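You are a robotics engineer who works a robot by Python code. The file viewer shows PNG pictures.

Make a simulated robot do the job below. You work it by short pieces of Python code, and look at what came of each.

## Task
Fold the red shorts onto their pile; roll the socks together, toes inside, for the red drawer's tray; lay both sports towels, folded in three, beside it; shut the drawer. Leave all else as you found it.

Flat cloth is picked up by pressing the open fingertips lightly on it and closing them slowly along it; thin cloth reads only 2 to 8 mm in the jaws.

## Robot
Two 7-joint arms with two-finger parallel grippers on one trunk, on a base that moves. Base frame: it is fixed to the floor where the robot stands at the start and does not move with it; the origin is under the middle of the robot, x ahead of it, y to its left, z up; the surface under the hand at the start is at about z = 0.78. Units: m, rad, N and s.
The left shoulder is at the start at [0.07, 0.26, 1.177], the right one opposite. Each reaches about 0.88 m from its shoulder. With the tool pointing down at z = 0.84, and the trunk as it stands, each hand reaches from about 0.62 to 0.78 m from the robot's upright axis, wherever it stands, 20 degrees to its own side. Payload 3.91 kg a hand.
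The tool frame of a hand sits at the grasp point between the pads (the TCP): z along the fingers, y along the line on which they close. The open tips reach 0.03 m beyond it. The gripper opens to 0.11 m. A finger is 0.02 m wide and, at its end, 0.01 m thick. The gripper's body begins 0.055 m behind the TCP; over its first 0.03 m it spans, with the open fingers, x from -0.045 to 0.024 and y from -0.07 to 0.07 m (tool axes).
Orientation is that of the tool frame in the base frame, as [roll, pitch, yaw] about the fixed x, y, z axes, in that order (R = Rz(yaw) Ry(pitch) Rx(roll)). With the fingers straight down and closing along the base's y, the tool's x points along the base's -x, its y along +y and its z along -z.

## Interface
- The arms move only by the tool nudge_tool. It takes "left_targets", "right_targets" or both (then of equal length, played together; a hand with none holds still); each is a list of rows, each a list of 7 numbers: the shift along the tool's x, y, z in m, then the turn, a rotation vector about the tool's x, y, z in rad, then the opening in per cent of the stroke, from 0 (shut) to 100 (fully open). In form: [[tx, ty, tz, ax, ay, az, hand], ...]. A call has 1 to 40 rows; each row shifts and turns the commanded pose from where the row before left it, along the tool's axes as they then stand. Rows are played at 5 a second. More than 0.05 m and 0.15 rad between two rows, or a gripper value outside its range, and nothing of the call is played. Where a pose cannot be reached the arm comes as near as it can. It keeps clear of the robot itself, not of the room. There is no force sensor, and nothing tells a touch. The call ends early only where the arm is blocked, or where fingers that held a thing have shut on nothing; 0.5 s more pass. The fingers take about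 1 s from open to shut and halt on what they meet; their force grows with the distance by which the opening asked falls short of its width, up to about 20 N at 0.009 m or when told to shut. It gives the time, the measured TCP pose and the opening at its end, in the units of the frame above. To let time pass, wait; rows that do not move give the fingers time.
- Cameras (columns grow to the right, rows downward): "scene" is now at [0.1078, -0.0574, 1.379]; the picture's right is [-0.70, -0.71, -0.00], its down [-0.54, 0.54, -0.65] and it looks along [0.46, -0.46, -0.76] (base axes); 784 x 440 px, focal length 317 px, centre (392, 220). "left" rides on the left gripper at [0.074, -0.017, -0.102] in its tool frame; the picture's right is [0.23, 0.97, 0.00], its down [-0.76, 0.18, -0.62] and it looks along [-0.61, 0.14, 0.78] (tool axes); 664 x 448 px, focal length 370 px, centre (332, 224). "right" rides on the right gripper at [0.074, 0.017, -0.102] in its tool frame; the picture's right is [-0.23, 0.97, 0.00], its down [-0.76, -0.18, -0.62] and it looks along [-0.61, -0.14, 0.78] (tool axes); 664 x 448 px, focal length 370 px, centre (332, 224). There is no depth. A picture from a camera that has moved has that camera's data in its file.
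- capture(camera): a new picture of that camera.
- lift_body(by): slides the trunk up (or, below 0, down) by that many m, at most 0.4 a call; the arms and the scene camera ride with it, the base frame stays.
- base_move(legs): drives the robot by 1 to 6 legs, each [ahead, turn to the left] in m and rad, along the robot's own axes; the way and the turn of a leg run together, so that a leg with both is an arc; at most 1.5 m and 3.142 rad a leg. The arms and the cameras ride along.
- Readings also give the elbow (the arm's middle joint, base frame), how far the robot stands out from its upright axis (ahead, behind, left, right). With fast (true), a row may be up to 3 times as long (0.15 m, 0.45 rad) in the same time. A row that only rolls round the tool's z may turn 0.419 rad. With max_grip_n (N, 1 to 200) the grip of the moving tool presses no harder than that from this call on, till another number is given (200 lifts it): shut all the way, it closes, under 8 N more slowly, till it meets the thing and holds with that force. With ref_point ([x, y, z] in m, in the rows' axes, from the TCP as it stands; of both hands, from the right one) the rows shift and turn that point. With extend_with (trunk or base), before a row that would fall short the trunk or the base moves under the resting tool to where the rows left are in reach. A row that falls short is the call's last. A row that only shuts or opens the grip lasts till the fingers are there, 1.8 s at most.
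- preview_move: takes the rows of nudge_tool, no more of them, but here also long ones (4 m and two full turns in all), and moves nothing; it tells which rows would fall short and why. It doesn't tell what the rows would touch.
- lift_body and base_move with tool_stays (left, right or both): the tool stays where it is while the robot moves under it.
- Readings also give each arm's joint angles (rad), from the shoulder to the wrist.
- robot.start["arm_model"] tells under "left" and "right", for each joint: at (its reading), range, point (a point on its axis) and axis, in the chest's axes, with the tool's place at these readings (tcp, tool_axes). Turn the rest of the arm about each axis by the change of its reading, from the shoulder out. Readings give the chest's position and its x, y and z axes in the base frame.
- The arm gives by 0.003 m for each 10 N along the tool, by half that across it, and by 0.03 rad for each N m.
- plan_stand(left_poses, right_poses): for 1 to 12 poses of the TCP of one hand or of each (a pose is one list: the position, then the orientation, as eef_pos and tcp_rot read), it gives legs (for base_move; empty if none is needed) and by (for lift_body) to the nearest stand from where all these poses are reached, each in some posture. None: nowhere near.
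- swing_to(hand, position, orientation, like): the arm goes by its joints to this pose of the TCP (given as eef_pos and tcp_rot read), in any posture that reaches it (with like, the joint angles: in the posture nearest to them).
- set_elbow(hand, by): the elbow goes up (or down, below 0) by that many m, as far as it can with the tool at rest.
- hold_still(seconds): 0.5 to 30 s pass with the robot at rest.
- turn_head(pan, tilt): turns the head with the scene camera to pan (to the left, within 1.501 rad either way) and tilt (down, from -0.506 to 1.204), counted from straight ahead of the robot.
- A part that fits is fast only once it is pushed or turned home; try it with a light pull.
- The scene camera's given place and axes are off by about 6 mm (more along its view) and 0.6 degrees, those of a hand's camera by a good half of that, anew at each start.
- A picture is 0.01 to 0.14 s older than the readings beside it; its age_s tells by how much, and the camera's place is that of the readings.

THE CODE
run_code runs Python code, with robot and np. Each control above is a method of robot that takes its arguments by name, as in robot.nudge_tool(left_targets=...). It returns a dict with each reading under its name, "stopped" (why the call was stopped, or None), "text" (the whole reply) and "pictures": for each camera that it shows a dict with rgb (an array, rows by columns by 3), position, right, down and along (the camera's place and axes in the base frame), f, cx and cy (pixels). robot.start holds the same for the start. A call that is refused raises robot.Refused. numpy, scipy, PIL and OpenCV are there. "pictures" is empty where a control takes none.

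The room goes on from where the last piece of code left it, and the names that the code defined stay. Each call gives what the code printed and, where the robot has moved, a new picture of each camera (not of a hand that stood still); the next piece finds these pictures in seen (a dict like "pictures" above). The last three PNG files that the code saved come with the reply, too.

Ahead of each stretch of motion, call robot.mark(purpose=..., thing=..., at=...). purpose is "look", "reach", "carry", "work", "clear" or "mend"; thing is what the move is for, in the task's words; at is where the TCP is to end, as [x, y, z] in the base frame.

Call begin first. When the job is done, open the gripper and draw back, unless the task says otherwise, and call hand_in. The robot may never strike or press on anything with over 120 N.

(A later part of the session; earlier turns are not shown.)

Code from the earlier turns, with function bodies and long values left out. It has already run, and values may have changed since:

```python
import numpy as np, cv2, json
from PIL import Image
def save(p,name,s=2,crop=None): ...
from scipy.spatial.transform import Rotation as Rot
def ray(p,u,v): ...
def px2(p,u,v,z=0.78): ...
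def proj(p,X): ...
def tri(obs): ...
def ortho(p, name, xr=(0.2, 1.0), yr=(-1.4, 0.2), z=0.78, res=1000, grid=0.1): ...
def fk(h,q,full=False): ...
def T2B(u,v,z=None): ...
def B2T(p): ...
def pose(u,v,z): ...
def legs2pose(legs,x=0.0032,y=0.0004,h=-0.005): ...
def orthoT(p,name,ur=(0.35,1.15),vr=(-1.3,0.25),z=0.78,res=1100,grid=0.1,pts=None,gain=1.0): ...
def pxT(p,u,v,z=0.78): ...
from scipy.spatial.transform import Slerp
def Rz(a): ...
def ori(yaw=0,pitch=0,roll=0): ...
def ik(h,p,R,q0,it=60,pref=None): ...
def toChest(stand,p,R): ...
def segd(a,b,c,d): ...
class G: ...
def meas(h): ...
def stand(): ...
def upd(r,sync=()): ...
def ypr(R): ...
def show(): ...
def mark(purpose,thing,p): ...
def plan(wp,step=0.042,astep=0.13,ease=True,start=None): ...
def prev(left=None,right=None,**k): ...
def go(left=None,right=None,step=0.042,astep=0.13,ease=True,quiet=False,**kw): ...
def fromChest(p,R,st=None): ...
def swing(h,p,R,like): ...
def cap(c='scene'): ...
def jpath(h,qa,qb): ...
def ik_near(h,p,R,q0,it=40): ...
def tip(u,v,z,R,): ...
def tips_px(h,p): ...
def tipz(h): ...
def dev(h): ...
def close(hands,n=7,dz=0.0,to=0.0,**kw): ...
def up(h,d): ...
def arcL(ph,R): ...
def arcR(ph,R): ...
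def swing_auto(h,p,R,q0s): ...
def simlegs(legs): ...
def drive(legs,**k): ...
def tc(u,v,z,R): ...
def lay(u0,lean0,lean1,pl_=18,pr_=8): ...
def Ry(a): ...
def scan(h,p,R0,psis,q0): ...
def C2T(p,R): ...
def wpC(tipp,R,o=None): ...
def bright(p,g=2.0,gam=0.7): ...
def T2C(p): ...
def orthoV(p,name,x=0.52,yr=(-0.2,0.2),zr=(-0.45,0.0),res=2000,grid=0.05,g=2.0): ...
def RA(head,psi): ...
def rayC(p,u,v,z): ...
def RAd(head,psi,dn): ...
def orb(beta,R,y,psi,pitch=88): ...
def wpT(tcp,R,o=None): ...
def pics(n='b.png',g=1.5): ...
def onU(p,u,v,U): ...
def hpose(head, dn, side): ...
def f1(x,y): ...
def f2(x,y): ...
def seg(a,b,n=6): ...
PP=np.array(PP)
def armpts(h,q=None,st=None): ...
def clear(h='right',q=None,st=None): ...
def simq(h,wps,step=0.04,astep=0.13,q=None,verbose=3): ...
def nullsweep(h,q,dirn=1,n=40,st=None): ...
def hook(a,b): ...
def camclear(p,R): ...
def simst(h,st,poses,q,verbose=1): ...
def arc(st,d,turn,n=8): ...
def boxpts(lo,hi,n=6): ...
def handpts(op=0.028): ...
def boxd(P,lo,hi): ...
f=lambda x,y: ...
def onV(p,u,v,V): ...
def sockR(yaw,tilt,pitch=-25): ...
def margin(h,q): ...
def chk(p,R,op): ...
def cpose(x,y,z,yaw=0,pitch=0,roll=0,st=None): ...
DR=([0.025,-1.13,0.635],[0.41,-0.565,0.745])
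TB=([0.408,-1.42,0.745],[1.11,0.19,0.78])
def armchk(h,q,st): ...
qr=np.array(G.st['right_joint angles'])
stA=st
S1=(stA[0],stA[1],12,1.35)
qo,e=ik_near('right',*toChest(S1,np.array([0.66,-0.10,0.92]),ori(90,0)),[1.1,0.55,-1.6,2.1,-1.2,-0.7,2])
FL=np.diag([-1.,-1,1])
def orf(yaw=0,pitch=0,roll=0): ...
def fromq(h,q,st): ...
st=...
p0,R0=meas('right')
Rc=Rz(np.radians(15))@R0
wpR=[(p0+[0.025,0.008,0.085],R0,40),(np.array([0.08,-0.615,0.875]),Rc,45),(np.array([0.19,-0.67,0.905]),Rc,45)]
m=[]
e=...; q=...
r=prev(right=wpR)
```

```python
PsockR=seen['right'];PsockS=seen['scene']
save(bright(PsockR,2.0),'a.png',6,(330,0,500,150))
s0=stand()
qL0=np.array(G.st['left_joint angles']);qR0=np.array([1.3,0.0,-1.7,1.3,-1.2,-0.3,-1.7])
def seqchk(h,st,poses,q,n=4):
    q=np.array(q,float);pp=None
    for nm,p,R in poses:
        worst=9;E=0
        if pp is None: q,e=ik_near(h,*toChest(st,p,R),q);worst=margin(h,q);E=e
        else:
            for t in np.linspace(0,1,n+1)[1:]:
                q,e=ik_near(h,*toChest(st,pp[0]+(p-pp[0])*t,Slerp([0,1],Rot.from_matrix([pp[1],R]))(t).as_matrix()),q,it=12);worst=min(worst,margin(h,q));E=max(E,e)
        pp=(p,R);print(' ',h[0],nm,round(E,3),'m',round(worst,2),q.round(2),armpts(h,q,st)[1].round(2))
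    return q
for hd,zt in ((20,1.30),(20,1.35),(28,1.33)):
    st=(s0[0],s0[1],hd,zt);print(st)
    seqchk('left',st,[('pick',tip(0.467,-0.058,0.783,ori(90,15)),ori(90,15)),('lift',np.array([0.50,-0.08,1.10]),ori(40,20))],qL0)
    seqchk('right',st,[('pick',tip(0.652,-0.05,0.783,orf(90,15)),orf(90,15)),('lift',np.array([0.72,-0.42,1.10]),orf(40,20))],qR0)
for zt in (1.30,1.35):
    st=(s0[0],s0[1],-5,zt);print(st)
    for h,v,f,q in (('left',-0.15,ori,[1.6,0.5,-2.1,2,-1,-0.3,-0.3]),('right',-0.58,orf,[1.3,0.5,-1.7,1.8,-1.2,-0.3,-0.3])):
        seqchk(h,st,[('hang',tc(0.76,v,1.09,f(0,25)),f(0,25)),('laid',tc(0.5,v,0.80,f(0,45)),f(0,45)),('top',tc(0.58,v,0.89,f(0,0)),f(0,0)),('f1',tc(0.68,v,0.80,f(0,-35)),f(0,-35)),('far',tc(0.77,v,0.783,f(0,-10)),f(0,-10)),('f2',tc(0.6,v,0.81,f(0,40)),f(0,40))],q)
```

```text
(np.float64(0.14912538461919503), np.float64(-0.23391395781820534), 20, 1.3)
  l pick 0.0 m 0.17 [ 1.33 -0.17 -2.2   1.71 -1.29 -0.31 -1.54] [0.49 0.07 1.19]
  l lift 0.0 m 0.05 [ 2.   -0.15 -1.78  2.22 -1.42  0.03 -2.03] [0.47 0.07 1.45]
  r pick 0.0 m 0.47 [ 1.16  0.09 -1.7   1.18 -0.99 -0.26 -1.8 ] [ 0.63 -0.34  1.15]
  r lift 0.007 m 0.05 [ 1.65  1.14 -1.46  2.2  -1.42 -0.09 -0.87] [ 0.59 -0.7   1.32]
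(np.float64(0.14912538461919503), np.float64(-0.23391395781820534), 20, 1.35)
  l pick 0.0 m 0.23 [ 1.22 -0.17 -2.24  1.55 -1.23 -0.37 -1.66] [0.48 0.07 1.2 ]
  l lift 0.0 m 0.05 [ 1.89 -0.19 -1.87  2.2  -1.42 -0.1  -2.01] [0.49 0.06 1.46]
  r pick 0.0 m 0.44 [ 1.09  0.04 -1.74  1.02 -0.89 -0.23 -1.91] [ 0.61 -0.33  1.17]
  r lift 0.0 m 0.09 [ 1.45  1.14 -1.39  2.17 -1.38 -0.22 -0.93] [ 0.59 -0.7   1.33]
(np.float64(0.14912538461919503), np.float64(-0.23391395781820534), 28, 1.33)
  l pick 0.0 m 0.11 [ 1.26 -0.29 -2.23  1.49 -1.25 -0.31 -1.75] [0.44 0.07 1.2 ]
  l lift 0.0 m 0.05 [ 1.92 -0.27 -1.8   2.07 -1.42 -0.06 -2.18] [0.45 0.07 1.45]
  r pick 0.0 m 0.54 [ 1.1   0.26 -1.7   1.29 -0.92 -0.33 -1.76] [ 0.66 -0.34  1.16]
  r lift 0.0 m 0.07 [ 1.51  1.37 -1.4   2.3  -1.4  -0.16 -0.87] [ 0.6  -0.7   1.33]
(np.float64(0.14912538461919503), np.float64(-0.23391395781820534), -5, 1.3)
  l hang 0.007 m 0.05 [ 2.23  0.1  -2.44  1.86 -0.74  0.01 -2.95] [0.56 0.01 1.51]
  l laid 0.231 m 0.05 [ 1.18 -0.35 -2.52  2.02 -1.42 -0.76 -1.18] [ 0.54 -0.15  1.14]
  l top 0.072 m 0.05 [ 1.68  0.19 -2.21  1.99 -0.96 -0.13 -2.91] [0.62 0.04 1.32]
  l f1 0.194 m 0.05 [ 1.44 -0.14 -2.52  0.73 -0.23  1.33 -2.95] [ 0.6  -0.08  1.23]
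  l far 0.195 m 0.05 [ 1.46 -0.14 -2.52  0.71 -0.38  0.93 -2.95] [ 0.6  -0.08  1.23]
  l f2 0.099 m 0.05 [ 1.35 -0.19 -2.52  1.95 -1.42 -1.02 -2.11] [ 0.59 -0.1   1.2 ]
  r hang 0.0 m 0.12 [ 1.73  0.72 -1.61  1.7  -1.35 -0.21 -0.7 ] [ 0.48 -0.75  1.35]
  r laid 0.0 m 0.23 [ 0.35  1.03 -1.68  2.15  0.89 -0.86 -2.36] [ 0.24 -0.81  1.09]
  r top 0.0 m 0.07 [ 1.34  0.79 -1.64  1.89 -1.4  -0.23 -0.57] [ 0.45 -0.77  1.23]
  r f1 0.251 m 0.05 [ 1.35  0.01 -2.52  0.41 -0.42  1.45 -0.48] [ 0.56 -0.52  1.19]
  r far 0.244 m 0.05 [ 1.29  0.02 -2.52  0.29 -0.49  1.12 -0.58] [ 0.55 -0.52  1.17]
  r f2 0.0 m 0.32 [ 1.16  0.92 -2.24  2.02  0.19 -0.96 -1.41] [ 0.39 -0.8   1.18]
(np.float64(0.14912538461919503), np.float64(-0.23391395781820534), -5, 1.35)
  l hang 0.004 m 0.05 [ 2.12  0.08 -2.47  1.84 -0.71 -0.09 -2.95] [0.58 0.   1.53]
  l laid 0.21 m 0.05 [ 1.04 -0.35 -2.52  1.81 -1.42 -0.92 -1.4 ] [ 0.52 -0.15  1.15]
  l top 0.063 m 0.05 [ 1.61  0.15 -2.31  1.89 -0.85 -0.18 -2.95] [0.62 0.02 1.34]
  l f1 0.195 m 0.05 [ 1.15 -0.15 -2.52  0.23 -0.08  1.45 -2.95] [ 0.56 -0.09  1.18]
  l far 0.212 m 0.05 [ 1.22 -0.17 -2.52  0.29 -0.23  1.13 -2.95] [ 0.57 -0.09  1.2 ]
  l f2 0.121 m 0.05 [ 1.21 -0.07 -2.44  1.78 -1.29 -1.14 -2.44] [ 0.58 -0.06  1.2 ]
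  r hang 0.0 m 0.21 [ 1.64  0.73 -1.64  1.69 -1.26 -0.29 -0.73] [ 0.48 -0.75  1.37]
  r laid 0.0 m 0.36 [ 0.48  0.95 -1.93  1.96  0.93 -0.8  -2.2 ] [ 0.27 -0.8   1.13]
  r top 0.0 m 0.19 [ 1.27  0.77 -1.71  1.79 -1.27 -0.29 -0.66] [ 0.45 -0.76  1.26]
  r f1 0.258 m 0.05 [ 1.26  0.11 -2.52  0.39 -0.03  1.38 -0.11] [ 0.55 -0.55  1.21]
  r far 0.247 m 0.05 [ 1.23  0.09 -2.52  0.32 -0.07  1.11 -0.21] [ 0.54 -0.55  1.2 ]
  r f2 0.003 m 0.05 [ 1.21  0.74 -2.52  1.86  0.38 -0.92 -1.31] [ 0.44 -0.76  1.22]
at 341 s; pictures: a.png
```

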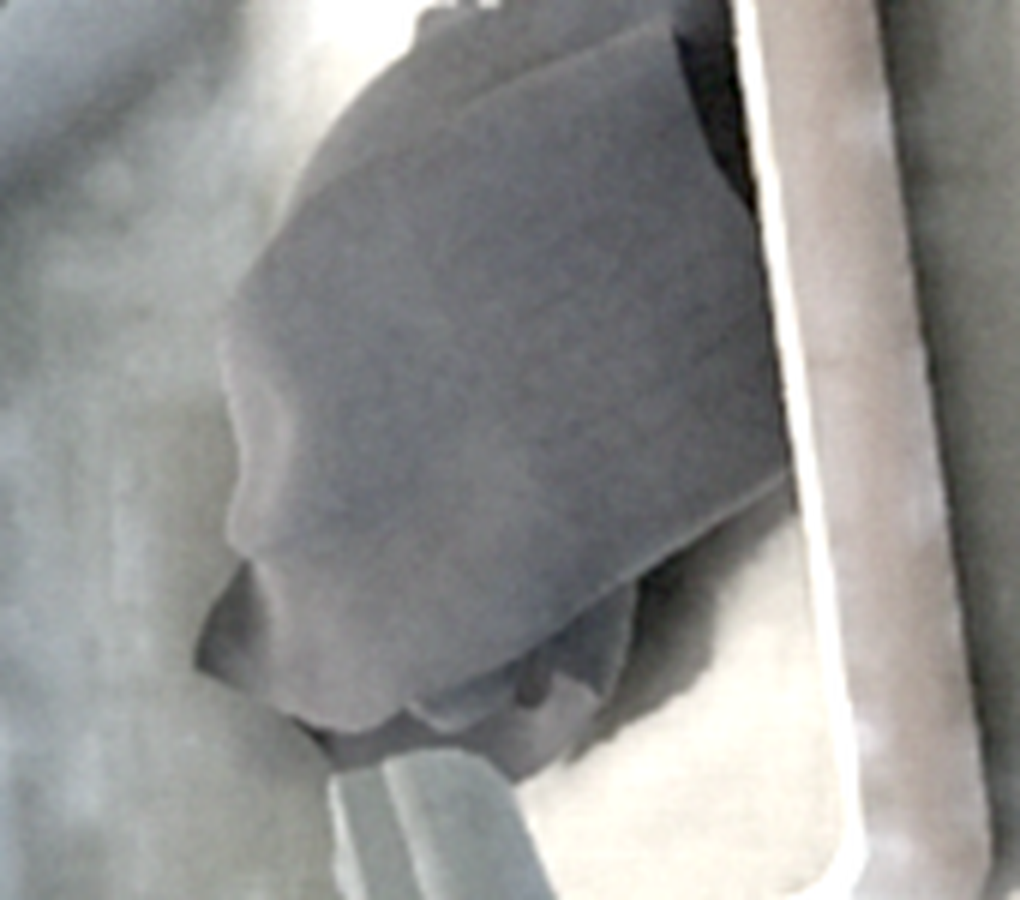

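```python
def cp(st,x,y,z,yaw,pitch,roll=0,f=tc):
    p,R=cpose(x,y,z,yaw,pitch,roll,st);return f(*p,R),R
for hd,zt in ((12,1.32),(20,1.32)):
    st=(s0[0],s0[1],hd,zt);print(st)
    qa=seqchk('left',st,[('pick',tip(0.652,-0.05,0.783,ori(90,12)),ori(90,12)),('lift',np.array([0.66,0.02,0.95]),ori(110,10)),('lift2',*cp(st,0.42,0.22,1.08,180,10))],qL0)
    qb=seqchk('right',st,[('pick',tip(0.467,-0.058,0.783,ori(90,20)),ori(90,20)),('lift',np.array([0.50,-0.18,0.95]),ori(110,15)),('lift2',*cp(st,0.42,-0.22,1.08,180,10))],[1.3,0,-2,1.8,-1,-0.5,1.5])
for zt in (1.28,1.32):
    st=(s0[0],s0[1],-16,zt);print(st)
    for h,y,q in (('left',0.22,qa),('right',-0.22,qb)):
        seqchk(h,st,[('hang',*cp(st,0.38,y,1.07,180,10)),('laid',*cp(st,0.62,y,0.81,180,0)),('top',*cp(st,0.55,y,0.87,180,-25)),('f1',*cp(st,0.47,y,0.80,180,-50)),('near',*cp(st,0.385,y,0.783,180,-45)),('top',*cp(st,0.46,y,0.87,180,-10)),('f2',*cp(st,0.53,y,0.81,180,18))],q)
```

```text
(np.float64(0.14912538461919503), np.float64(-0.23391395781820534), 12, 1.32)
  l pick 0.0 m 0.28 [ 1.33 -0.12 -2.2   1.04 -1.12 -0.04 -2.09] [0.53 0.04 1.21]
  l lift 0.0 m 0.15 [ 1.57  0.13 -2.    1.35 -1.32  0.05 -1.78] [0.53 0.14 1.31]
  l lift2 0.0 m 0.05 [ 1.85  0.58 -1.79  2.09 -1.42  0.35 -0.08] [0.44 0.28 1.41]
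  r pick 0.0 m 0.33 [ 1.1  -0.08 -1.95  1.58 -0.85 -0.55  1.68] [ 0.58 -0.35  1.14]
  r lift 0.0 m 0.38 [ 1.43  0.19 -1.86  2.09 -1.09 -0.31  1.67] [ 0.64 -0.44  1.26]
  r lift2 0.0 m 0.15 [ 1.92  0.57 -1.9   2.1  -1.32  0.36 -0.07] [ 0.62 -0.58  1.43]
(np.float64(0.14912538461919503), np.float64(-0.23391395781820534), 20, 1.32)
  l pick 0.0 m 0.06 [ 1.28 -0.34 -2.27  0.75 -1.12  0.08 -2.26] [0.49 0.01 1.2 ]
  l lift 0.0 m 0.13 [ 1.54 -0.09 -2.01  1.1  -1.33  0.11 -1.94] [0.5  0.11 1.3 ]
  l lift2 0.001 m 0.05 [ 1.85  0.58 -1.79  2.09 -1.42  0.35 -0.08] [0.37 0.32 1.41]
  r pick 0.0 m 0.45 [ 1.1   0.05 -1.95  1.7  -0.84 -0.63  1.78] [ 0.61 -0.33  1.14]
  r lift 0.0 m 0.29 [ 1.44  0.32 -1.89  2.22 -1.09 -0.39  1.79] [ 0.68 -0.42  1.26]
  r lift2 0.0 m 0.14 [ 1.92  0.57 -1.89  2.1  -1.32  0.36 -0.07] [ 0.66 -0.51  1.43]
(np.float64(0.14912538461919503), np.float64(-0.23391395781820534), -16, 1.28)
  l hang 0.0 m 0.05 [ 1.92  0.62 -1.72  2.27 -1.41  0.42  0.08] [0.64 0.1  1.39]
  l laid 0.0 m 0.07 [ 1.42  0.25 -2.01  0.98 -1.09  0.13 -0.78] [ 0.66 -0.04  1.21]
  l top 0.0 m 0.41 [ 1.48  0.56 -1.96  1.9  -1.04 -0.63 -0.32] [0.66 0.08 1.24]
  l f1 0.095 m 0.05 [ 1.43  0.23 -2.52  2.07 -0.48 -1.45 -0.02] [ 0.66 -0.04  1.2 ]
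  l near 0.058 m 0.05 [ 1.17  0.42 -2.44  2.18 -0.69 -1.45 -0.11] [0.63 0.04 1.12]
  l top 0.277 m 0.05 [ 0.26 -0.35  0.48  2.32 -0.65 -1.45 -2.95] [ 0.37 -0.15  0.94]
  l f2 0.359 m 0.05 [ 0.58 -0.3   0.45  1.69 -0.66 -1.45 -2.83] [ 0.47 -0.16  0.99]
  r hang 0.0 m 0.14 [ 1.99  0.61 -1.83  2.27 -1.32  0.42  0.08] [ 0.38 -0.77  1.41]
  r laid 0.0 m 0.16 [ 1.45  0.24 -2.11  1.01 -1.02  0.19 -0.72] [ 0.48 -0.67  1.22]
  r top 0.0 m 0.47 [ 1.54  0.54 -2.06  1.9  -0.97 -0.61 -0.29] [ 0.42 -0.76  1.25]
  r f1 0.089 m 0.05 [ 1.42  0.23 -2.52  2.07 -0.51 -1.45  0.01] [ 0.48 -0.67  1.2 ]
  r near 0.058 m 0.05 [ 1.17  0.42 -2.43  2.18 -0.71 -1.45 -0.1 ] [ 0.41 -0.72  1.12]
  r top 0.234 m 0.05 [ 1.33  0.61 -1.67  2.04 -1.42 -0.46 -0.16] [ 0.4  -0.77  1.2 ]
  r f2 0.002 m 0.05 [ 1.33  0.26 -1.82  0.94 -1.42  0.19 -0.88] [ 0.47 -0.67  1.18]
(np.float64(0.14912538461919503), np.float64(-0.23391395781820534), -16, 1.32)
  l hang 0.0 m 0.08 [ 1.83  0.61 -1.77  2.26 -1.39  0.31  0.07] [0.65 0.09 1.4 ]
  l laid 0.0 m 0.1 [ 1.34  0.2  -2.04  0.85 -1.03  0.15 -0.83] [ 0.65 -0.06  1.22]
  l top 0.0 m 0.47 [ 1.4   0.55 -1.98  1.82 -0.94 -0.67 -0.42] [0.65 0.07 1.25]
  l f1 0.42 m 0.05 [ 1.78 -0.13 -2.52  2.31  0.21 -1.45  0.08] [ 0.63 -0.17  1.37]
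  l near 0.1 m 0.05 [ 1.09  0.31 -2.44  2.02 -1.03 -1.45  0.28] [0.62 0.   1.13]
  l top 0.034 m 0.05 [ 1.67  0.38 -2.44  1.99 -0.74 -0.39 -0.1 ] [0.67 0.02 1.33]
  l f2 0.0 m 0.05 [ 1.47  0.13 -2.51  1.06 -0.81  0.6  -0.5 ] [ 0.66 -0.08  1.26]
  r hang 0.0 m 0.17 [ 1.9   0.6  -1.87  2.26 -1.3   0.31  0.07] [ 0.4  -0.77  1.42]
  r laid 0.0 m 0.19 [ 1.37  0.2  -2.13  0.88 -0.97  0.2  -0.76] [ 0.48 -0.65  1.23]
  r top 0.0 m 0.49 [ 1.45  0.53 -2.08  1.83 -0.88 -0.65 -0.38] [ 0.42 -0.76  1.26]
  r f1 0.373 m 0.05 [ 1.69 -0.07 -2.52  2.26  0.1  -1.45  0.04] [ 0.52 -0.57  1.34]
  r near 0.103 m 0.05 [ 1.09  0.31 -2.44  2.02 -1.03 -1.45  0.28] [ 0.42 -0.68  1.13]
  r top 0.037 m 0.05 [ 1.67  0.38 -2.44  2.   -0.74 -0.39 -0.1 ] [ 0.46 -0.72  1.33]
  r f2 0.0 m 0.05 [ 1.47  0.13 -2.51  1.06 -0.81  0.6  -0.5 ] [ 0.5  -0.63  1.26]
at 341 s; pictures: none, as the robot has not moved
```

```python
q=G.st['right_joint angles'];print([min(armchk('right',q,(s0[0],s0[1],hd,1.27)).values()) for hd in range(-70,20,10)])
mark('reach','orange sports towel',[0.467,-0.058,0.81])
drive([[0,84]])
upd(robot.lift_body(by=0.045),('left','right'));show()
Ps=cap('scene');save(Ps,'a.png',2)
```

```text
[0.115, 0.115, 0.107, 0.08, 0.08, 0.08, 0.08, 0.08, 0.08]
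  -> 0.149 -0.234 14.1
t 345.3 stand [ 0.149 -0.233 14.68   1.27 ]
  left [0.4782 0.0803 0.9004] [93.2 -0.2  0.2] open 0.0513 dev [0. 0. 0.] q [ 1.61  0.54 -2.09  2.17 -1.13 -0.23 -1.78] elb [0.43 0.29 1.27]
  right [ 0.5885 -0.2326  0.9042] [145.9 -31.6 -51.8] open 0.0501 dev [0. 0. 0.] q [-0.24  0.07 -0.5   2.29  0.34 -1.   -2.47] elb [ 0.22 -0.5   0.9 ]
t 346.5 stand [ 0.149 -0.233 14.68   1.315]
  left [0.4788 0.0796 0.9449] [93.1 -0.1  0.2] open 0.0513 dev [0. 0. 0.] q [ 1.62  0.53 -2.09  2.16 -1.13 -0.23 -1.78] elb [0.44 0.28 1.32]
  right [ 0.5885 -0.2334  0.949 ] [145.9 -31.6 -51.8] open 0.0501 dev [0. 0. 0.] q [-0.24  0.07 -0.5   2.29  0.34 -1.   -2.47] elb [ 0.22 -0.5   0.94]
at 347 s; pictures: scene, right, left, a.png
```

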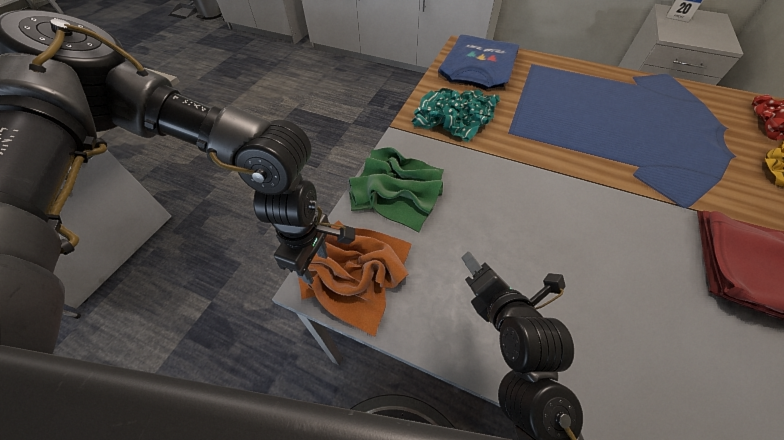

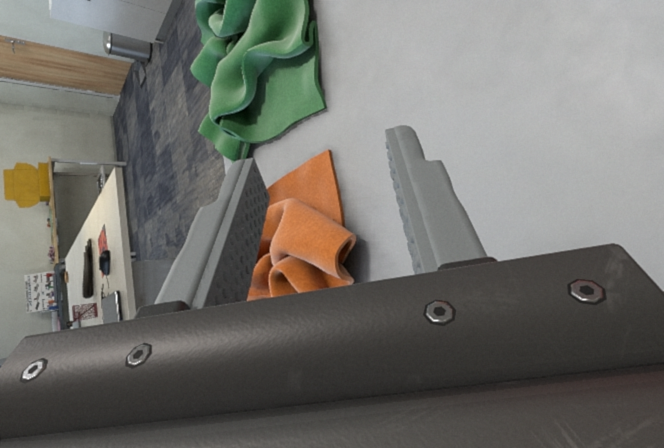

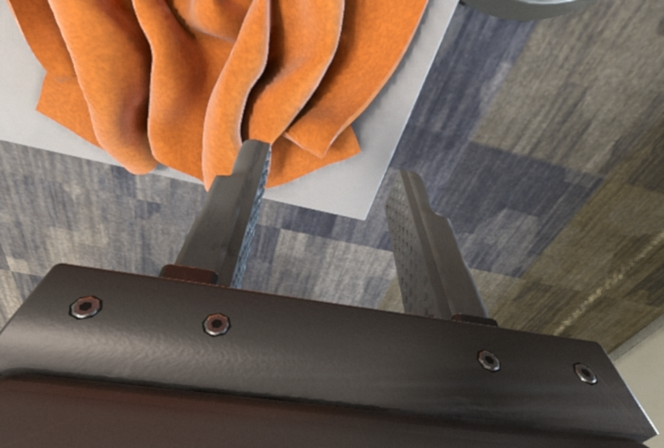

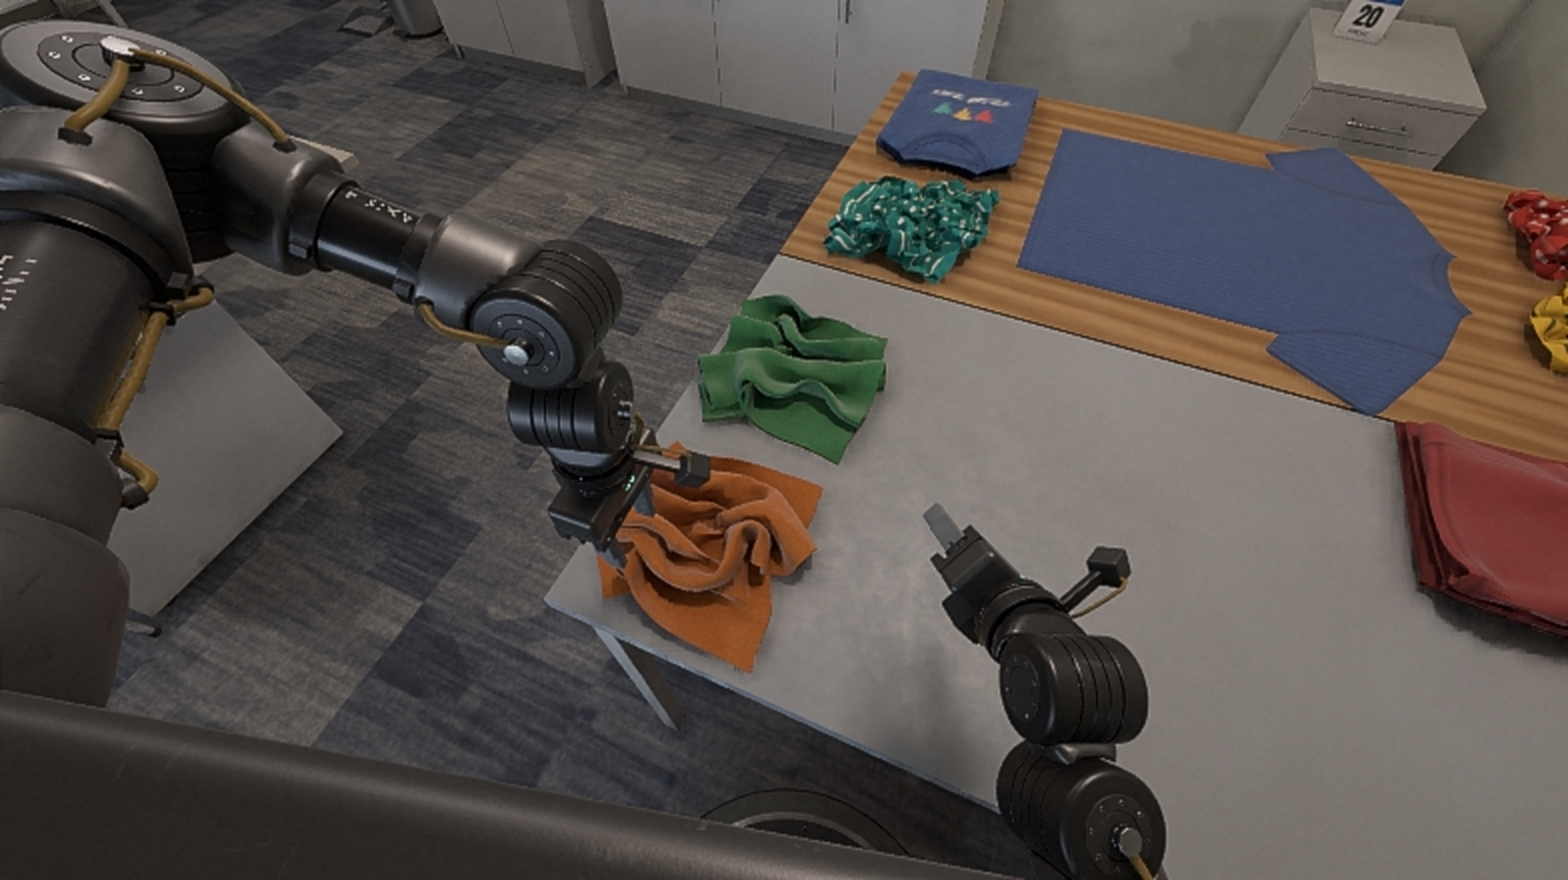

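```python
Pl,Pr=seen['left'],seen['right'];P12,P12l,P12r=Ps,Pl,Pr
X,res=tri([(Ps,411.3,243),(Pr,331,150)]);print('far right',B2T(X),res)
X,res=tri([(Ps,419,231.5),(Pr,327,108)]);print('green near right',B2T(X),res)
X,res=tri([(Ps,301.5,299),(Pl,360,151)]);print('near left',B2T(X),res)
X,res=tri([(Ps,338.5,221),(Pl,37,108)]);print('far left',B2T(X),res)
X,res=tri([(Ps,408.5,275),(Pr,356,238)]);print('ridge',B2T(X),res)
print(pxT(Ps,375.7,335.7,0.784))
im=orthoT(Ps,'a.png',(0.38,1.05),(-0.15,0.25),z=0.784,res=1900,grid=0.05,gain=1.3)
save(bright(Pr,1.2),'b.png',3.5,(180,0,420,310))
```

```text
far right [ 0.68671094 -0.06547601  0.79758906] [array([-0.2,  0.6]), array([-1. , -1.4])]
green near right [ 0.72801639 -0.07126469  0.79839945] [array([-0.2,  0.6]), array([-0.9, -1.5])]
near left [0.44325481 0.11798485 0.80042117] [array([-1.3, -0.9]), array([ 1.8, -4.9])]
far left [0.65514594 0.13629395 0.82281858] [array([-2.1,  1.1]), array([-11. ,  -7.4])]
ridge [ 0.59344565 -0.09446548  0.81146546] [array([0. , 0.1]), array([-0.2, -0.2])]
[ 0.43956967 -0.07809374  0.784     ]
at 347 s; pictures: a.png, b.png
```

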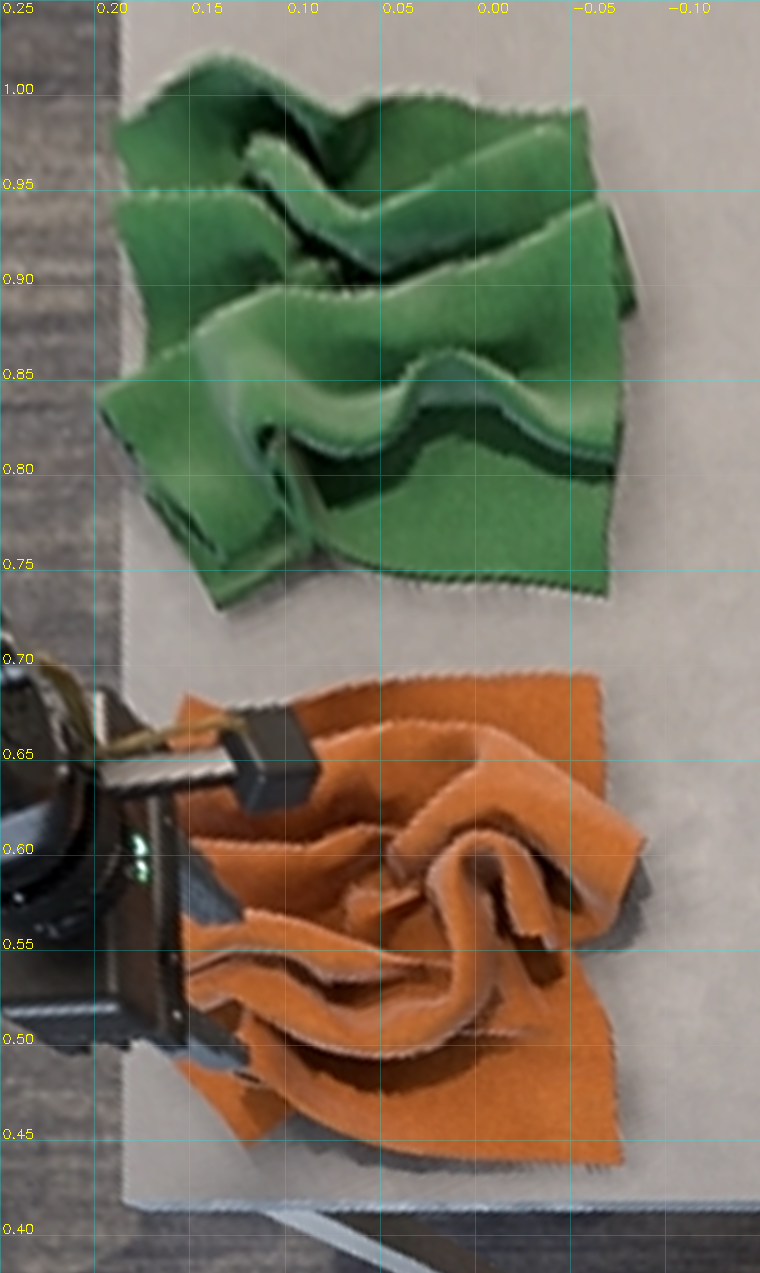

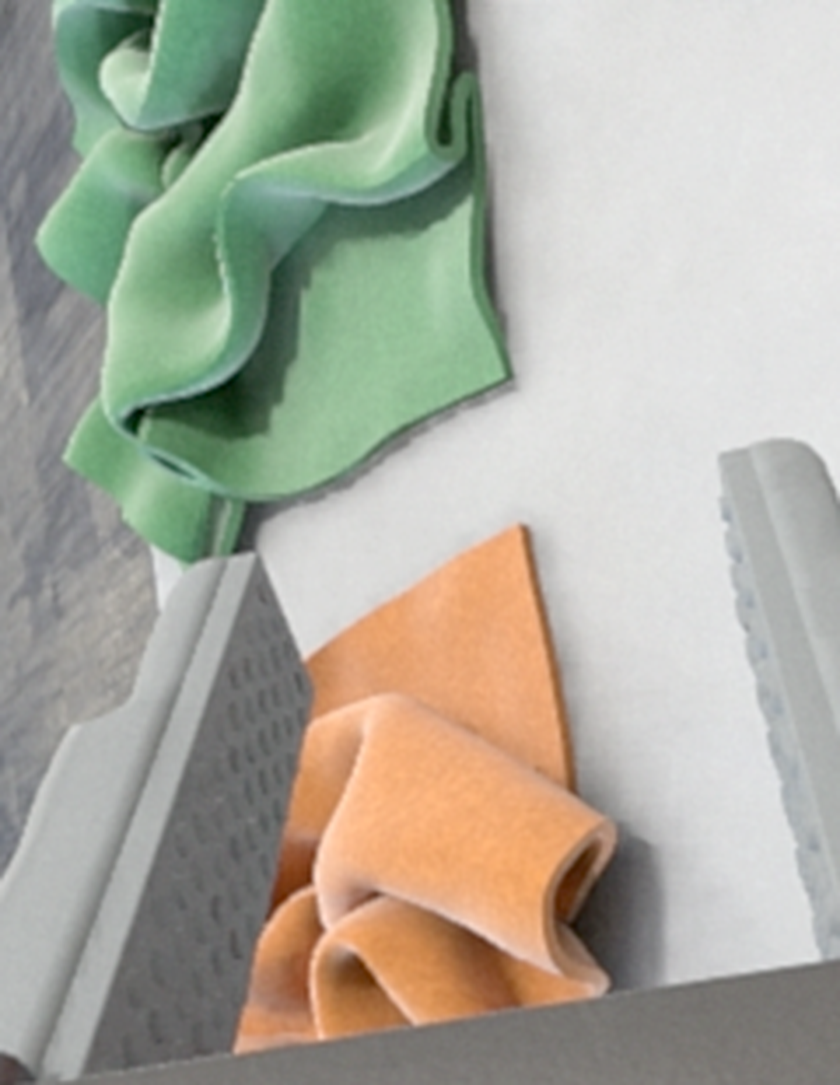

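```python
print(pxT(Pr,331,150,0.785),pxT(Pl,360,151,0.785),pxT(Pl,37,108,0.785))
RLp=ori(90,10);RRp=ori(92,20)
tL=np.array([0.663,-0.047]);tR=np.array([0.470,-0.060])
aL=tip(*tL,0.783,RLp)-RLp[:,2]*0.075;aR=tip(*tR,0.783,RRp)-RRp[:,2]*0.11
qT,e=ik_near('right',*toChest(stand(),aR,RRp),[1.25,0,-1.9,1.85,-0.95,-0.45,1.68]);print(qT.round(2),e)
q0=np.array(G.st['right_joint angles'])
for t in np.linspace(0,1,9):
    q=q0+(qT-q0)*t;ch=armpts('right',q);print(round(t,2),'elb',ch[1].round(2),'wr',ch[3].round(2),'tip',ch[5].round(2),armchk('right',q,stand()))
r=prev(left=[(aL+[-0.05,0.03,0.04],RLp,37),(aL,RLp,37)])
```

```text
[ 0.69119877 -0.05240459  0.785     ] [0.43963801 0.12938848 0.785     ] [0.67487566 0.1620871  0.785     ]
[ 1.32  0.05 -1.86  1.99 -1.07 -0.53  2.03] 1.5692473894693228e-16
0.0 elb [ 0.22 -0.5   0.94] wr [ 0.45 -0.32  1.05] tip [ 0.61 -0.22  0.93] {'palm': 0.282, 'drawer': 0.153, 'table': 0.125}
0.12 elb [ 0.29 -0.47  0.94] wr [ 0.46 -0.26  1.08] tip [ 0.6  -0.11  1.01] {'palm': 0.342, 'drawer': 0.157, 'table': 0.14}
0.25 elb [ 0.36 -0.45  0.94] wr [ 0.45 -0.21  1.11] tip [ 0.56 -0.02  1.07] {'palm': 0.405, 'drawer': 0.174, 'table': 0.116}
0.38 elb [ 0.42 -0.43  0.96] wr [ 0.43 -0.17  1.13] tip [0.49 0.04 1.11] {'palm': 0.461, 'drawer': 0.203, 'table': 0.128}
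0.5 elb [ 0.48 -0.41  1.  ] wr [ 0.42 -0.15  1.14] tip [0.41 0.07 1.1 ] {'palm': 0.501, 'drawer': 0.248, 'table': 0.16}
0.62 elb [ 0.53 -0.39  1.04] wr [ 0.4  -0.13  1.13] tip [0.36 0.07 1.06] {'palm': 0.501, 'drawer': 0.306, 'table': 0.203}
0.75 elb [ 0.57 -0.38  1.09] wr [ 0.41 -0.13  1.12] tip [0.35 0.04 0.99] {'palm': 0.501, 'drawer': 0.37, 'table': 0.194}
0.88 elb [ 0.61 -0.37  1.15] wr [ 0.43 -0.14  1.1 ] tip [ 0.39 -0.02  0.93] {'palm': 0.501, 'drawer': 0.434, 'table': 0.145}
1.0 elb [ 0.63 -0.36  1.21] wr [ 0.47 -0.16  1.1 ] tip [ 0.47 -0.09  0.89] {'palm': 0.501, 'drawer': 0.412, 'table': 0.106}
7 rows: every row is in reach
at 347 s; pictures: scene
```

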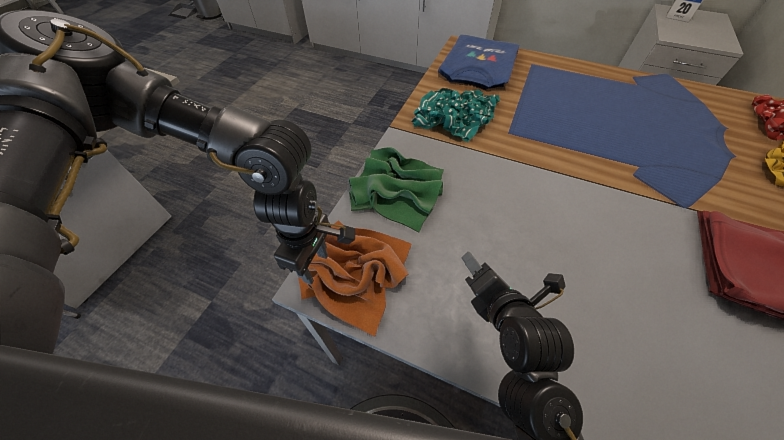

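```python
pT=np.array([0.49,-0.27,0.92]);RT_=ori(100,20)
qT,e=ik_near('right',*toChest(stand(),pT,RT_),[1.0,0.6,-1.8,2.1,-0.7,-0.7,1.68]);print(qT.round(2),e)
AL=armpts('left');ALp=np.array([p for i in range(5) for p in seg(AL[i],AL[i+1],10)])
m=[]
for t in np.linspace(0,1,9):
    q=q0+(qT-q0)*t;ch=armpts('right',q);A=np.array([p for i in range(5) for p in seg(ch[i],ch[i+1],10)]);d=np.linalg.norm(A[:,None]-ALp[None],axis=-1).min();m.append(d)
    print(round(t,2),'elb',ch[1].round(2),'tip',ch[5].round(2),round(d,2),armchk('right',q,stand()))
if min(m)>0.14:
    try: swing('right',pT,RT_,qT);show()
    except robot.Refused as e: print('refused',e)
```

```text
[ 1.26  0.57 -1.85  2.33 -1.03 -0.55  1.65] 6.192377893494882e-16
0.0 elb [ 0.22 -0.5   0.94] tip [ 0.61 -0.22  0.93] 0.33 {'palm': 0.282, 'drawer': 0.153, 'table': 0.125}
0.12 elb [ 0.29 -0.5   0.94] tip [ 0.6  -0.13  1.01] 0.24 {'palm': 0.327, 'drawer': 0.148, 'table': 0.139}
0.25 elb [ 0.36 -0.5   0.95] tip [ 0.56 -0.06  1.06] 0.17 {'palm': 0.38, 'drawer': 0.156, 'table': 0.116}
0.38 elb [ 0.43 -0.5   0.97] tip [ 0.5  -0.02  1.08] 0.11 {'palm': 0.433, 'drawer': 0.176, 'table': 0.132}
0.5 elb [ 0.49 -0.51  1.  ] tip [ 0.45 -0.02  1.06] 0.1 {'palm': 0.476, 'drawer': 0.218, 'table': 0.164}
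0.62 elb [ 0.54 -0.52  1.04] tip [ 0.41 -0.04  1.02] 0.14 {'palm': 0.501, 'drawer': 0.273, 'table': 0.207}
0.75 elb [ 0.58 -0.53  1.09] tip [ 0.41 -0.09  0.97] 0.19 {'palm': 0.501, 'drawer': 0.335, 'table': 0.164}
0.88 elb [ 0.62 -0.54  1.15] tip [ 0.44 -0.17  0.92] 0.25 {'palm': 0.501, 'drawer': 0.327, 'table': 0.127}
1.0 elb [ 0.63 -0.56  1.21] tip [ 0.49 -0.26  0.89] 0.34 {'palm': 0.501, 'drawer': 0.287, 'table': 0.108}
at 347 s; pictures: none, as the robot has not moved
```

```python
best=None
for pT,RT_ in ((np.array([0.52,-0.32,0.91]),ori(100,0)),(np.array([0.50,-0.36,0.91]),ori(100,10)),(np.array([0.50,-0.28,0.90]),ori(100,-5))):
    qT,e=ik_near('right',*toChest(stand(),pT,RT_),[0.9,0.6,-1.6,2.1,-0.9,-0.7,1.68]);m=[]
    for t in np.linspace(0,1,13):
        q=q0+(qT-q0)*t;ch=armpts('right',q);A=np.array([p for i in range(5) for p in seg(ch[i],ch[i+1],10)]);m.append((np.linalg.norm(A[:,None]-ALp[None],axis=-1).min(),armchk('right',q,stand())['table']))
    print(qT.round(2),round(e,3),np.min(m,0).round(3))
    if best is None and np.min(m,0)[0]>0.15: best=(pT,RT_,qT)
if best:
    try: swing('right',*best);show()
    except robot.Refused as e: print('refused',e)
```

```text
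[ 1.31  0.45 -1.85  2.26 -1.42 -0.43  1.89] 0.0 [0.087 0.095]
[ 1.16  0.73 -1.71  2.39 -1.32 -0.53  1.65] 0.0 [0.128 0.099]
[ 1.35  0.21 -1.96  2.18 -1.42 -0.38  2.07] 0.0 [0.065 0.083]
at 347 s; pictures: none, as the robot has not moved
```

```python
for q in nullsweep('right',q0,1,45)[::5]: print(q.round(2),armpts('right',q)[1].round(2))
for pT,RT_ in ((np.array([0.50,-0.28,0.91]),ori(100,38)),(np.array([0.50,-0.33,0.91]),ori(100,30)),(np.array([0.52,-0.22,0.90]),ori(90,40))):
    qT,e=ik_near('right',*toChest(stand(),pT,RT_),[0.9,0.6,-1.6,2.1,-0.3,-0.7,1.0]);m=[]
    for t in np.linspace(0,1,13):
        q=q0+(qT-q0)*t;ch=armpts('right',q);A=np.array([p for i in range(5) for p in seg(ch[i],ch[i+1],10)]);m.append((np.linalg.norm(A[:,None]-ALp[None],axis=-1).min(),armchk('right',q,stand())['table']))
    print(qT.round(2),round(e,3),np.min(m,0).round(3))
```

```text
[-0.24  0.07 -0.5   2.29  0.34 -1.   -2.47] [ 0.22 -0.5   0.94]
[-0.33 -0.16 -0.24  2.29 -0.01 -0.99 -2.49] [ 0.18 -0.43  0.95]
[ 1.    0.87 -1.7   2.25 -0.62 -0.4   1.04] 0.0 [0.158 0.1  ]
[ 1.07  0.94 -1.75  2.32 -0.75 -0.44  1.11] 0.0 [0.164 0.099]
[ 0.96  0.73 -1.67  2.17 -0.55 -0.54  1.16] 0.0 [0.143 0.091]
at 347 s; pictures: none, as the robot has not moved
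```

```python
pT,RT_=np.array([0.50,-0.33,0.91]),ori(100,30)
qT,e=ik_near('right',*toChest(stand(),pT,RT_),[0.9,0.6,-1.6,2.1,-0.3,-0.7,1.0])
try:
    swing('right',pT,RT_,qT);show()
    aR=tip(*tR,0.783,RRp)-RRp[:,2]*0.065;aL=tip(*tL,0.783,RLp)-RLp[:,2]*0.07
    wl=[(aL+[-0.04,0.03,0.05],RLp,37),(aL,RLp,37)];wr=[(aR+[0.01,-0.08,0.035],RRp,37),(aR,RRp,37)]
    r=prev(left=wl,right=wr)
    if 'every row' in r['text']: go(left=wl,right=wr)
except robot.Refused as e: print('refused',e)
```

```text
t 351.4 stand [ 0.149 -0.233 14.68   1.314]
  left [0.4784 0.0803 0.9452] [93.2 -0.1  0.2] open 0.0513 dev [-0.4  0.7  0.3] q [ 1.62  0.54 -2.09  2.17 -1.13 -0.23 -1.78] elb [0.43 0.29 1.32]
  right [ 0.5002 -0.3297  0.9102] [100.1  30.1  -0. ] open 0.0501 dev [0. 0. 0.] q [ 1.04  0.94 -1.7   2.32 -0.78 -0.44  1.12] elb [ 0.56 -0.69  1.19]
8 rows: every row is in reach
t 353.9 stand [ 0.149 -0.233 14.68   1.314]
  left [ 0.6628 -0.0542  0.884 ] [90.2  9.9 -0.2] open 0.0414 dev [-0.2  0.3  0.8] q [ 1.48 -0.14 -2.14  1.15 -1.17  0.05 -2.05] elb [0.53 0.05 1.26]
  right [ 0.4711 -0.0831  0.8748] [92.1 20.   0.1] open 0.0399 dev [ 0.3 -0.  -0.9] q [ 1.15  0.04 -1.78  1.84 -1.09 -0.6   1.85] elb [ 0.61 -0.37  1.15]
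at 354 s; pictures: scene, right, left
```

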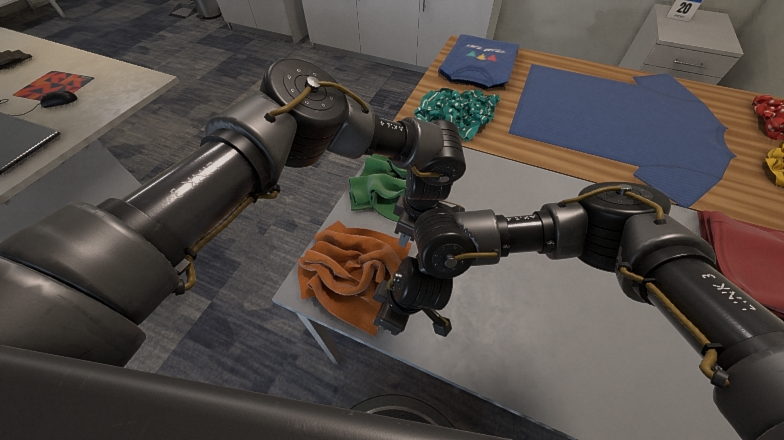

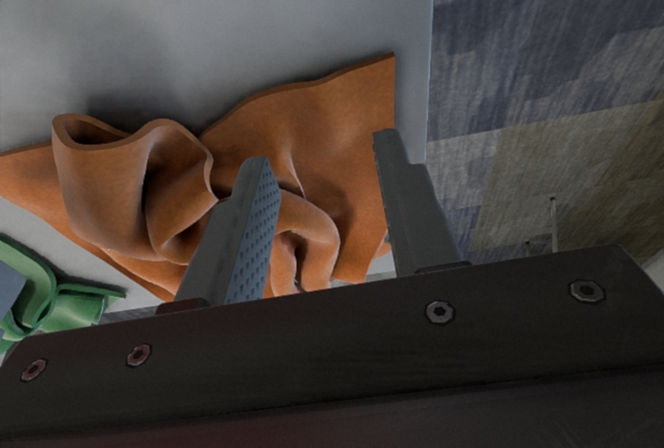

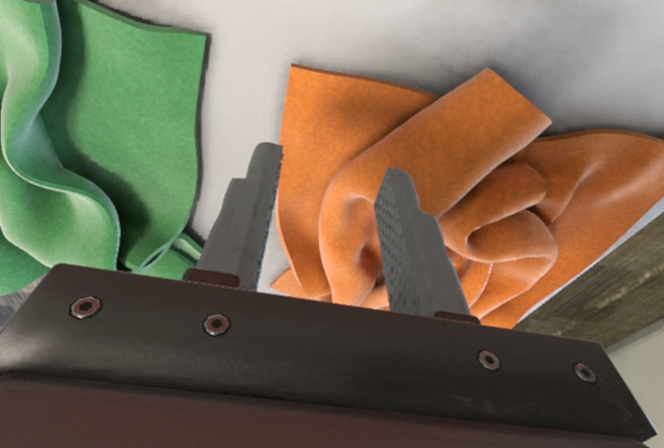

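```python
Pl,Pr=seen['left'],seen['right']
print('far corner',pxT(Pl,291,67,0.786),pxT(Pl,438,99,0.786),pxT(Pl,281,170,0.786))
print('near corner',pxT(Pr,395,56,0.786),pxT(Pr,300,87,0.786),pxT(Pr,395,125,0.786),'table edge',pxT(Pr,432,50,0.78))
for a,b in (((488,68),(54,118)),((552,122),(140,133))):
    X,res=tri([(Pl,*a),(Pr,*b)]);print(B2T(X),res)
a=orthoT(Pl,None,(0.55,0.75),(-0.12,0.03),z=0.786,res=4000,grid=0.02,pts=[tL+[0.025,0],tL-[0.025,0]]);b=orthoT(Pr,None,(0.40,0.60),(-0.12,0.03),z=0.786,res=4000,grid=0.02,gain=1.6,pts=[tR+[0.025,0],tR-[0.025,0]])
Image.fromarray(np.hstack([a,b])).save('a.png')
```

```text
far corner [ 0.68763855 -0.0533244   0.786     ] [ 0.60761816 -0.05560458  0.786     ] [0.68391471 0.01632421 0.786     ]
near corner [ 0.43423496 -0.07292876  0.786     ] [ 0.48286643 -0.06663998  0.786     ] [ 0.43570512 -0.0280874   0.786     ] table edge [ 0.41504084 -0.06766496  0.78      ]
[ 0.59855355 -0.08516347  0.80008306] [array([ 1. , -5.7]), array([3.9, 4.7])]
[ 0.55983638 -0.07301703  0.80933631] [array([ 1.3, -7.1]), array([4. , 6.4])]
at 354 s; pictures: a.png
```

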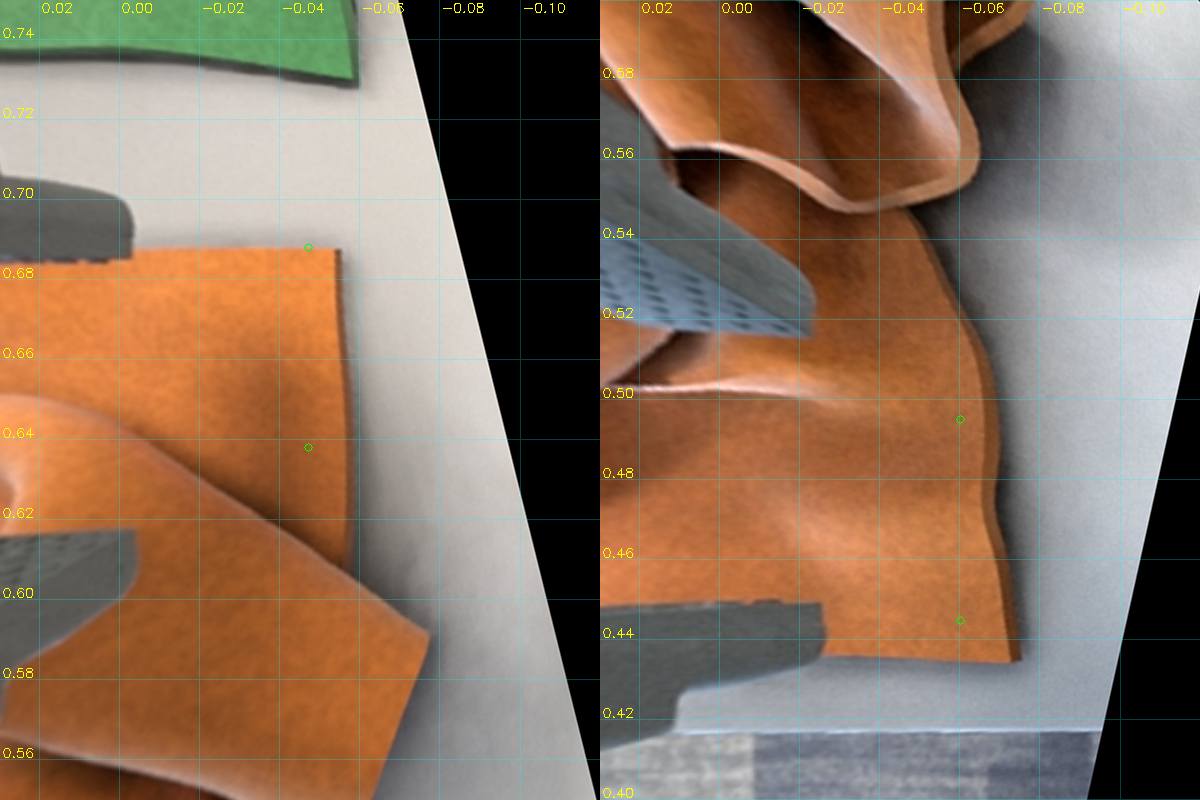

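```python
RRp=ori(88,15)
gL=tip(0.6595,-0.048,0.7815,RLp);gR=tip(0.466,-0.063,0.7815,RRp)
mark('reach','orange sports towel',gR)
go(left=[(gL-RLp[:,2]*0.02,RLp,35),(gL,RLp,35)],right=[(gR-RRp[:,2]*0.02,RRp,35),(gR,RRp,35)],step=[0.03,0.012])
```

```text
t 355.7 stand [ 0.149 -0.233 14.68   1.316]
  left [ 0.6591 -0.0433  0.8157] [90.2  9.9  0.1] open 0.0381 dev [-0.4  0.1  2.9] q [ 1.31 -0.16 -2.15  0.94 -1.13 -0.01 -2.2 ] elb [0.51 0.04 1.2 ]
  right [ 0.4659 -0.0616  0.8145] [87.7 14.9 -0.1] open 0.0378 dev [-0.2 -0.5  1.4] q [ 1.06 -0.07 -1.85  1.58 -1.04 -0.59  1.81] elb [ 0.58 -0.33  1.13]
at 356 s; pictures: scene, right, left
```

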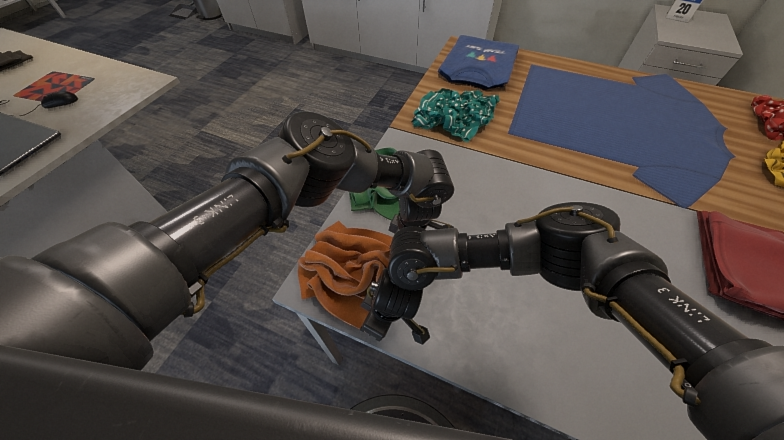

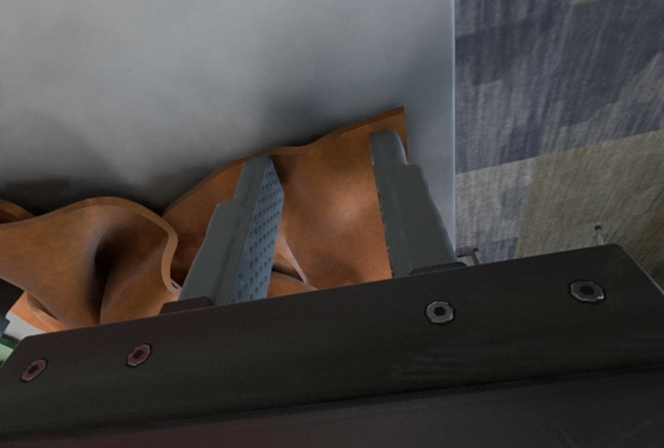

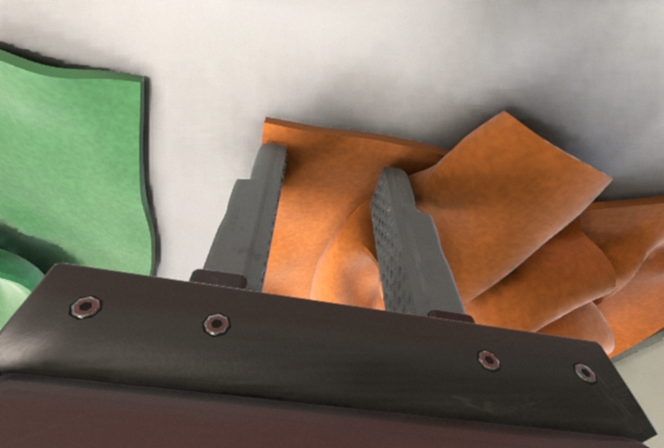

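```python
close(['left','right'],n=7,max_grip_n=20)
```

```text
closed [('left', 0.0066, array([-0.2,  0.2,  2.1])), ('right', 0.0072, array([ 0.3, -0.2,  1.4]))]
at 364 s; pictures: scene, right, left
```

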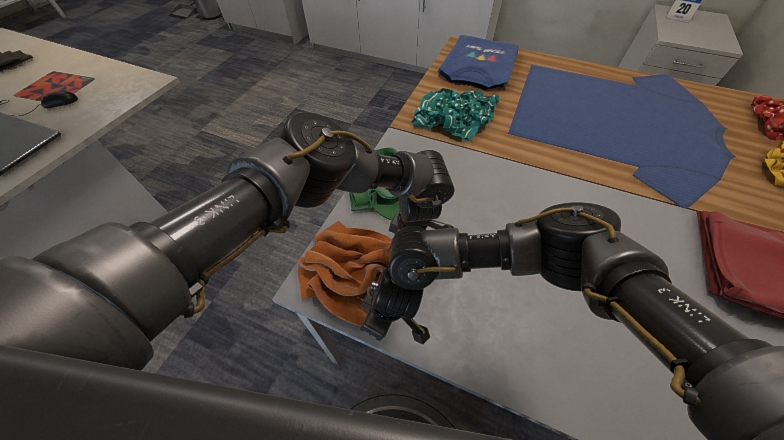

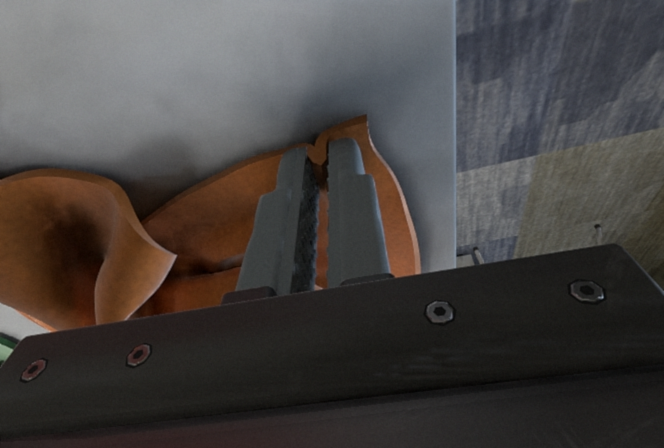

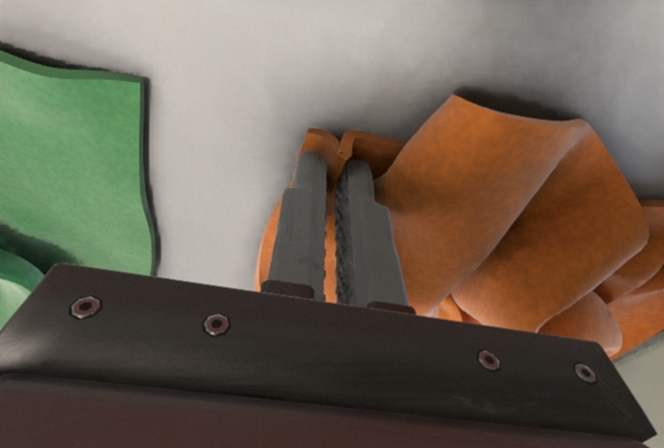

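```python
def pair(c,th,d,z,pl,pr=None):
    """centre c (tips), th: heading of the line right->left, d: spacing, z: tip height"""
    e=np.array([np.cos(np.radians(th)),np.sin(np.radians(th))]);c=np.array(c)
    Rl=ori(th+90,pl);Rr=ori(th+90,pl if pr is None else pr)
    return (tc(*(c+e*d/2),z,Rl),Rl),(tc(*(c-e*d/2),z,Rr),Rr)
s0=stand();cH=cpose(0.43,0,0)[0][:2]
K=[pair([0.56,-0.055],6,0.21,0.85,10,15),pair([0.555,-0.075],28,0.27,0.96,10,12),pair([0.56,-0.10],66,0.31,1.05,8),pair(cH,s0[2]+90,0.33,1.10,5)]
wl=[k[0] for k in K];wr=[k[1] for k in K]
r=prev(left=wl,right=wr,step=0.035)
mark('carry','orange sports towel',wr[-1][0])
if 'every row' in r['text']: go(left=wl,right=wr,step=0.035)
```

```text
18 rows: every row is in reach
t 369.0 stand [ 0.149 -0.233 14.68   1.314]
  left [0.5249 0.0375 1.1303] [-1.652e+02  4.900e+00 -1.000e-01] open 0.006 dev [-0.7  0.9  0.4] q [ 2.03  0.43 -1.92  2.11 -1.22  0.36  0.09] elb [0.43 0.24 1.46]
  right [ 0.6093 -0.2819  1.129 ] [-165.4    4.8   -0. ] open 0.0039 dev [ 0.1  0.7 -0.9] q [ 2.03  0.42 -1.94  2.11 -1.2   0.36  0.1 ] elb [ 0.63 -0.51  1.46]
at 369 s; pictures: scene, right, left
```

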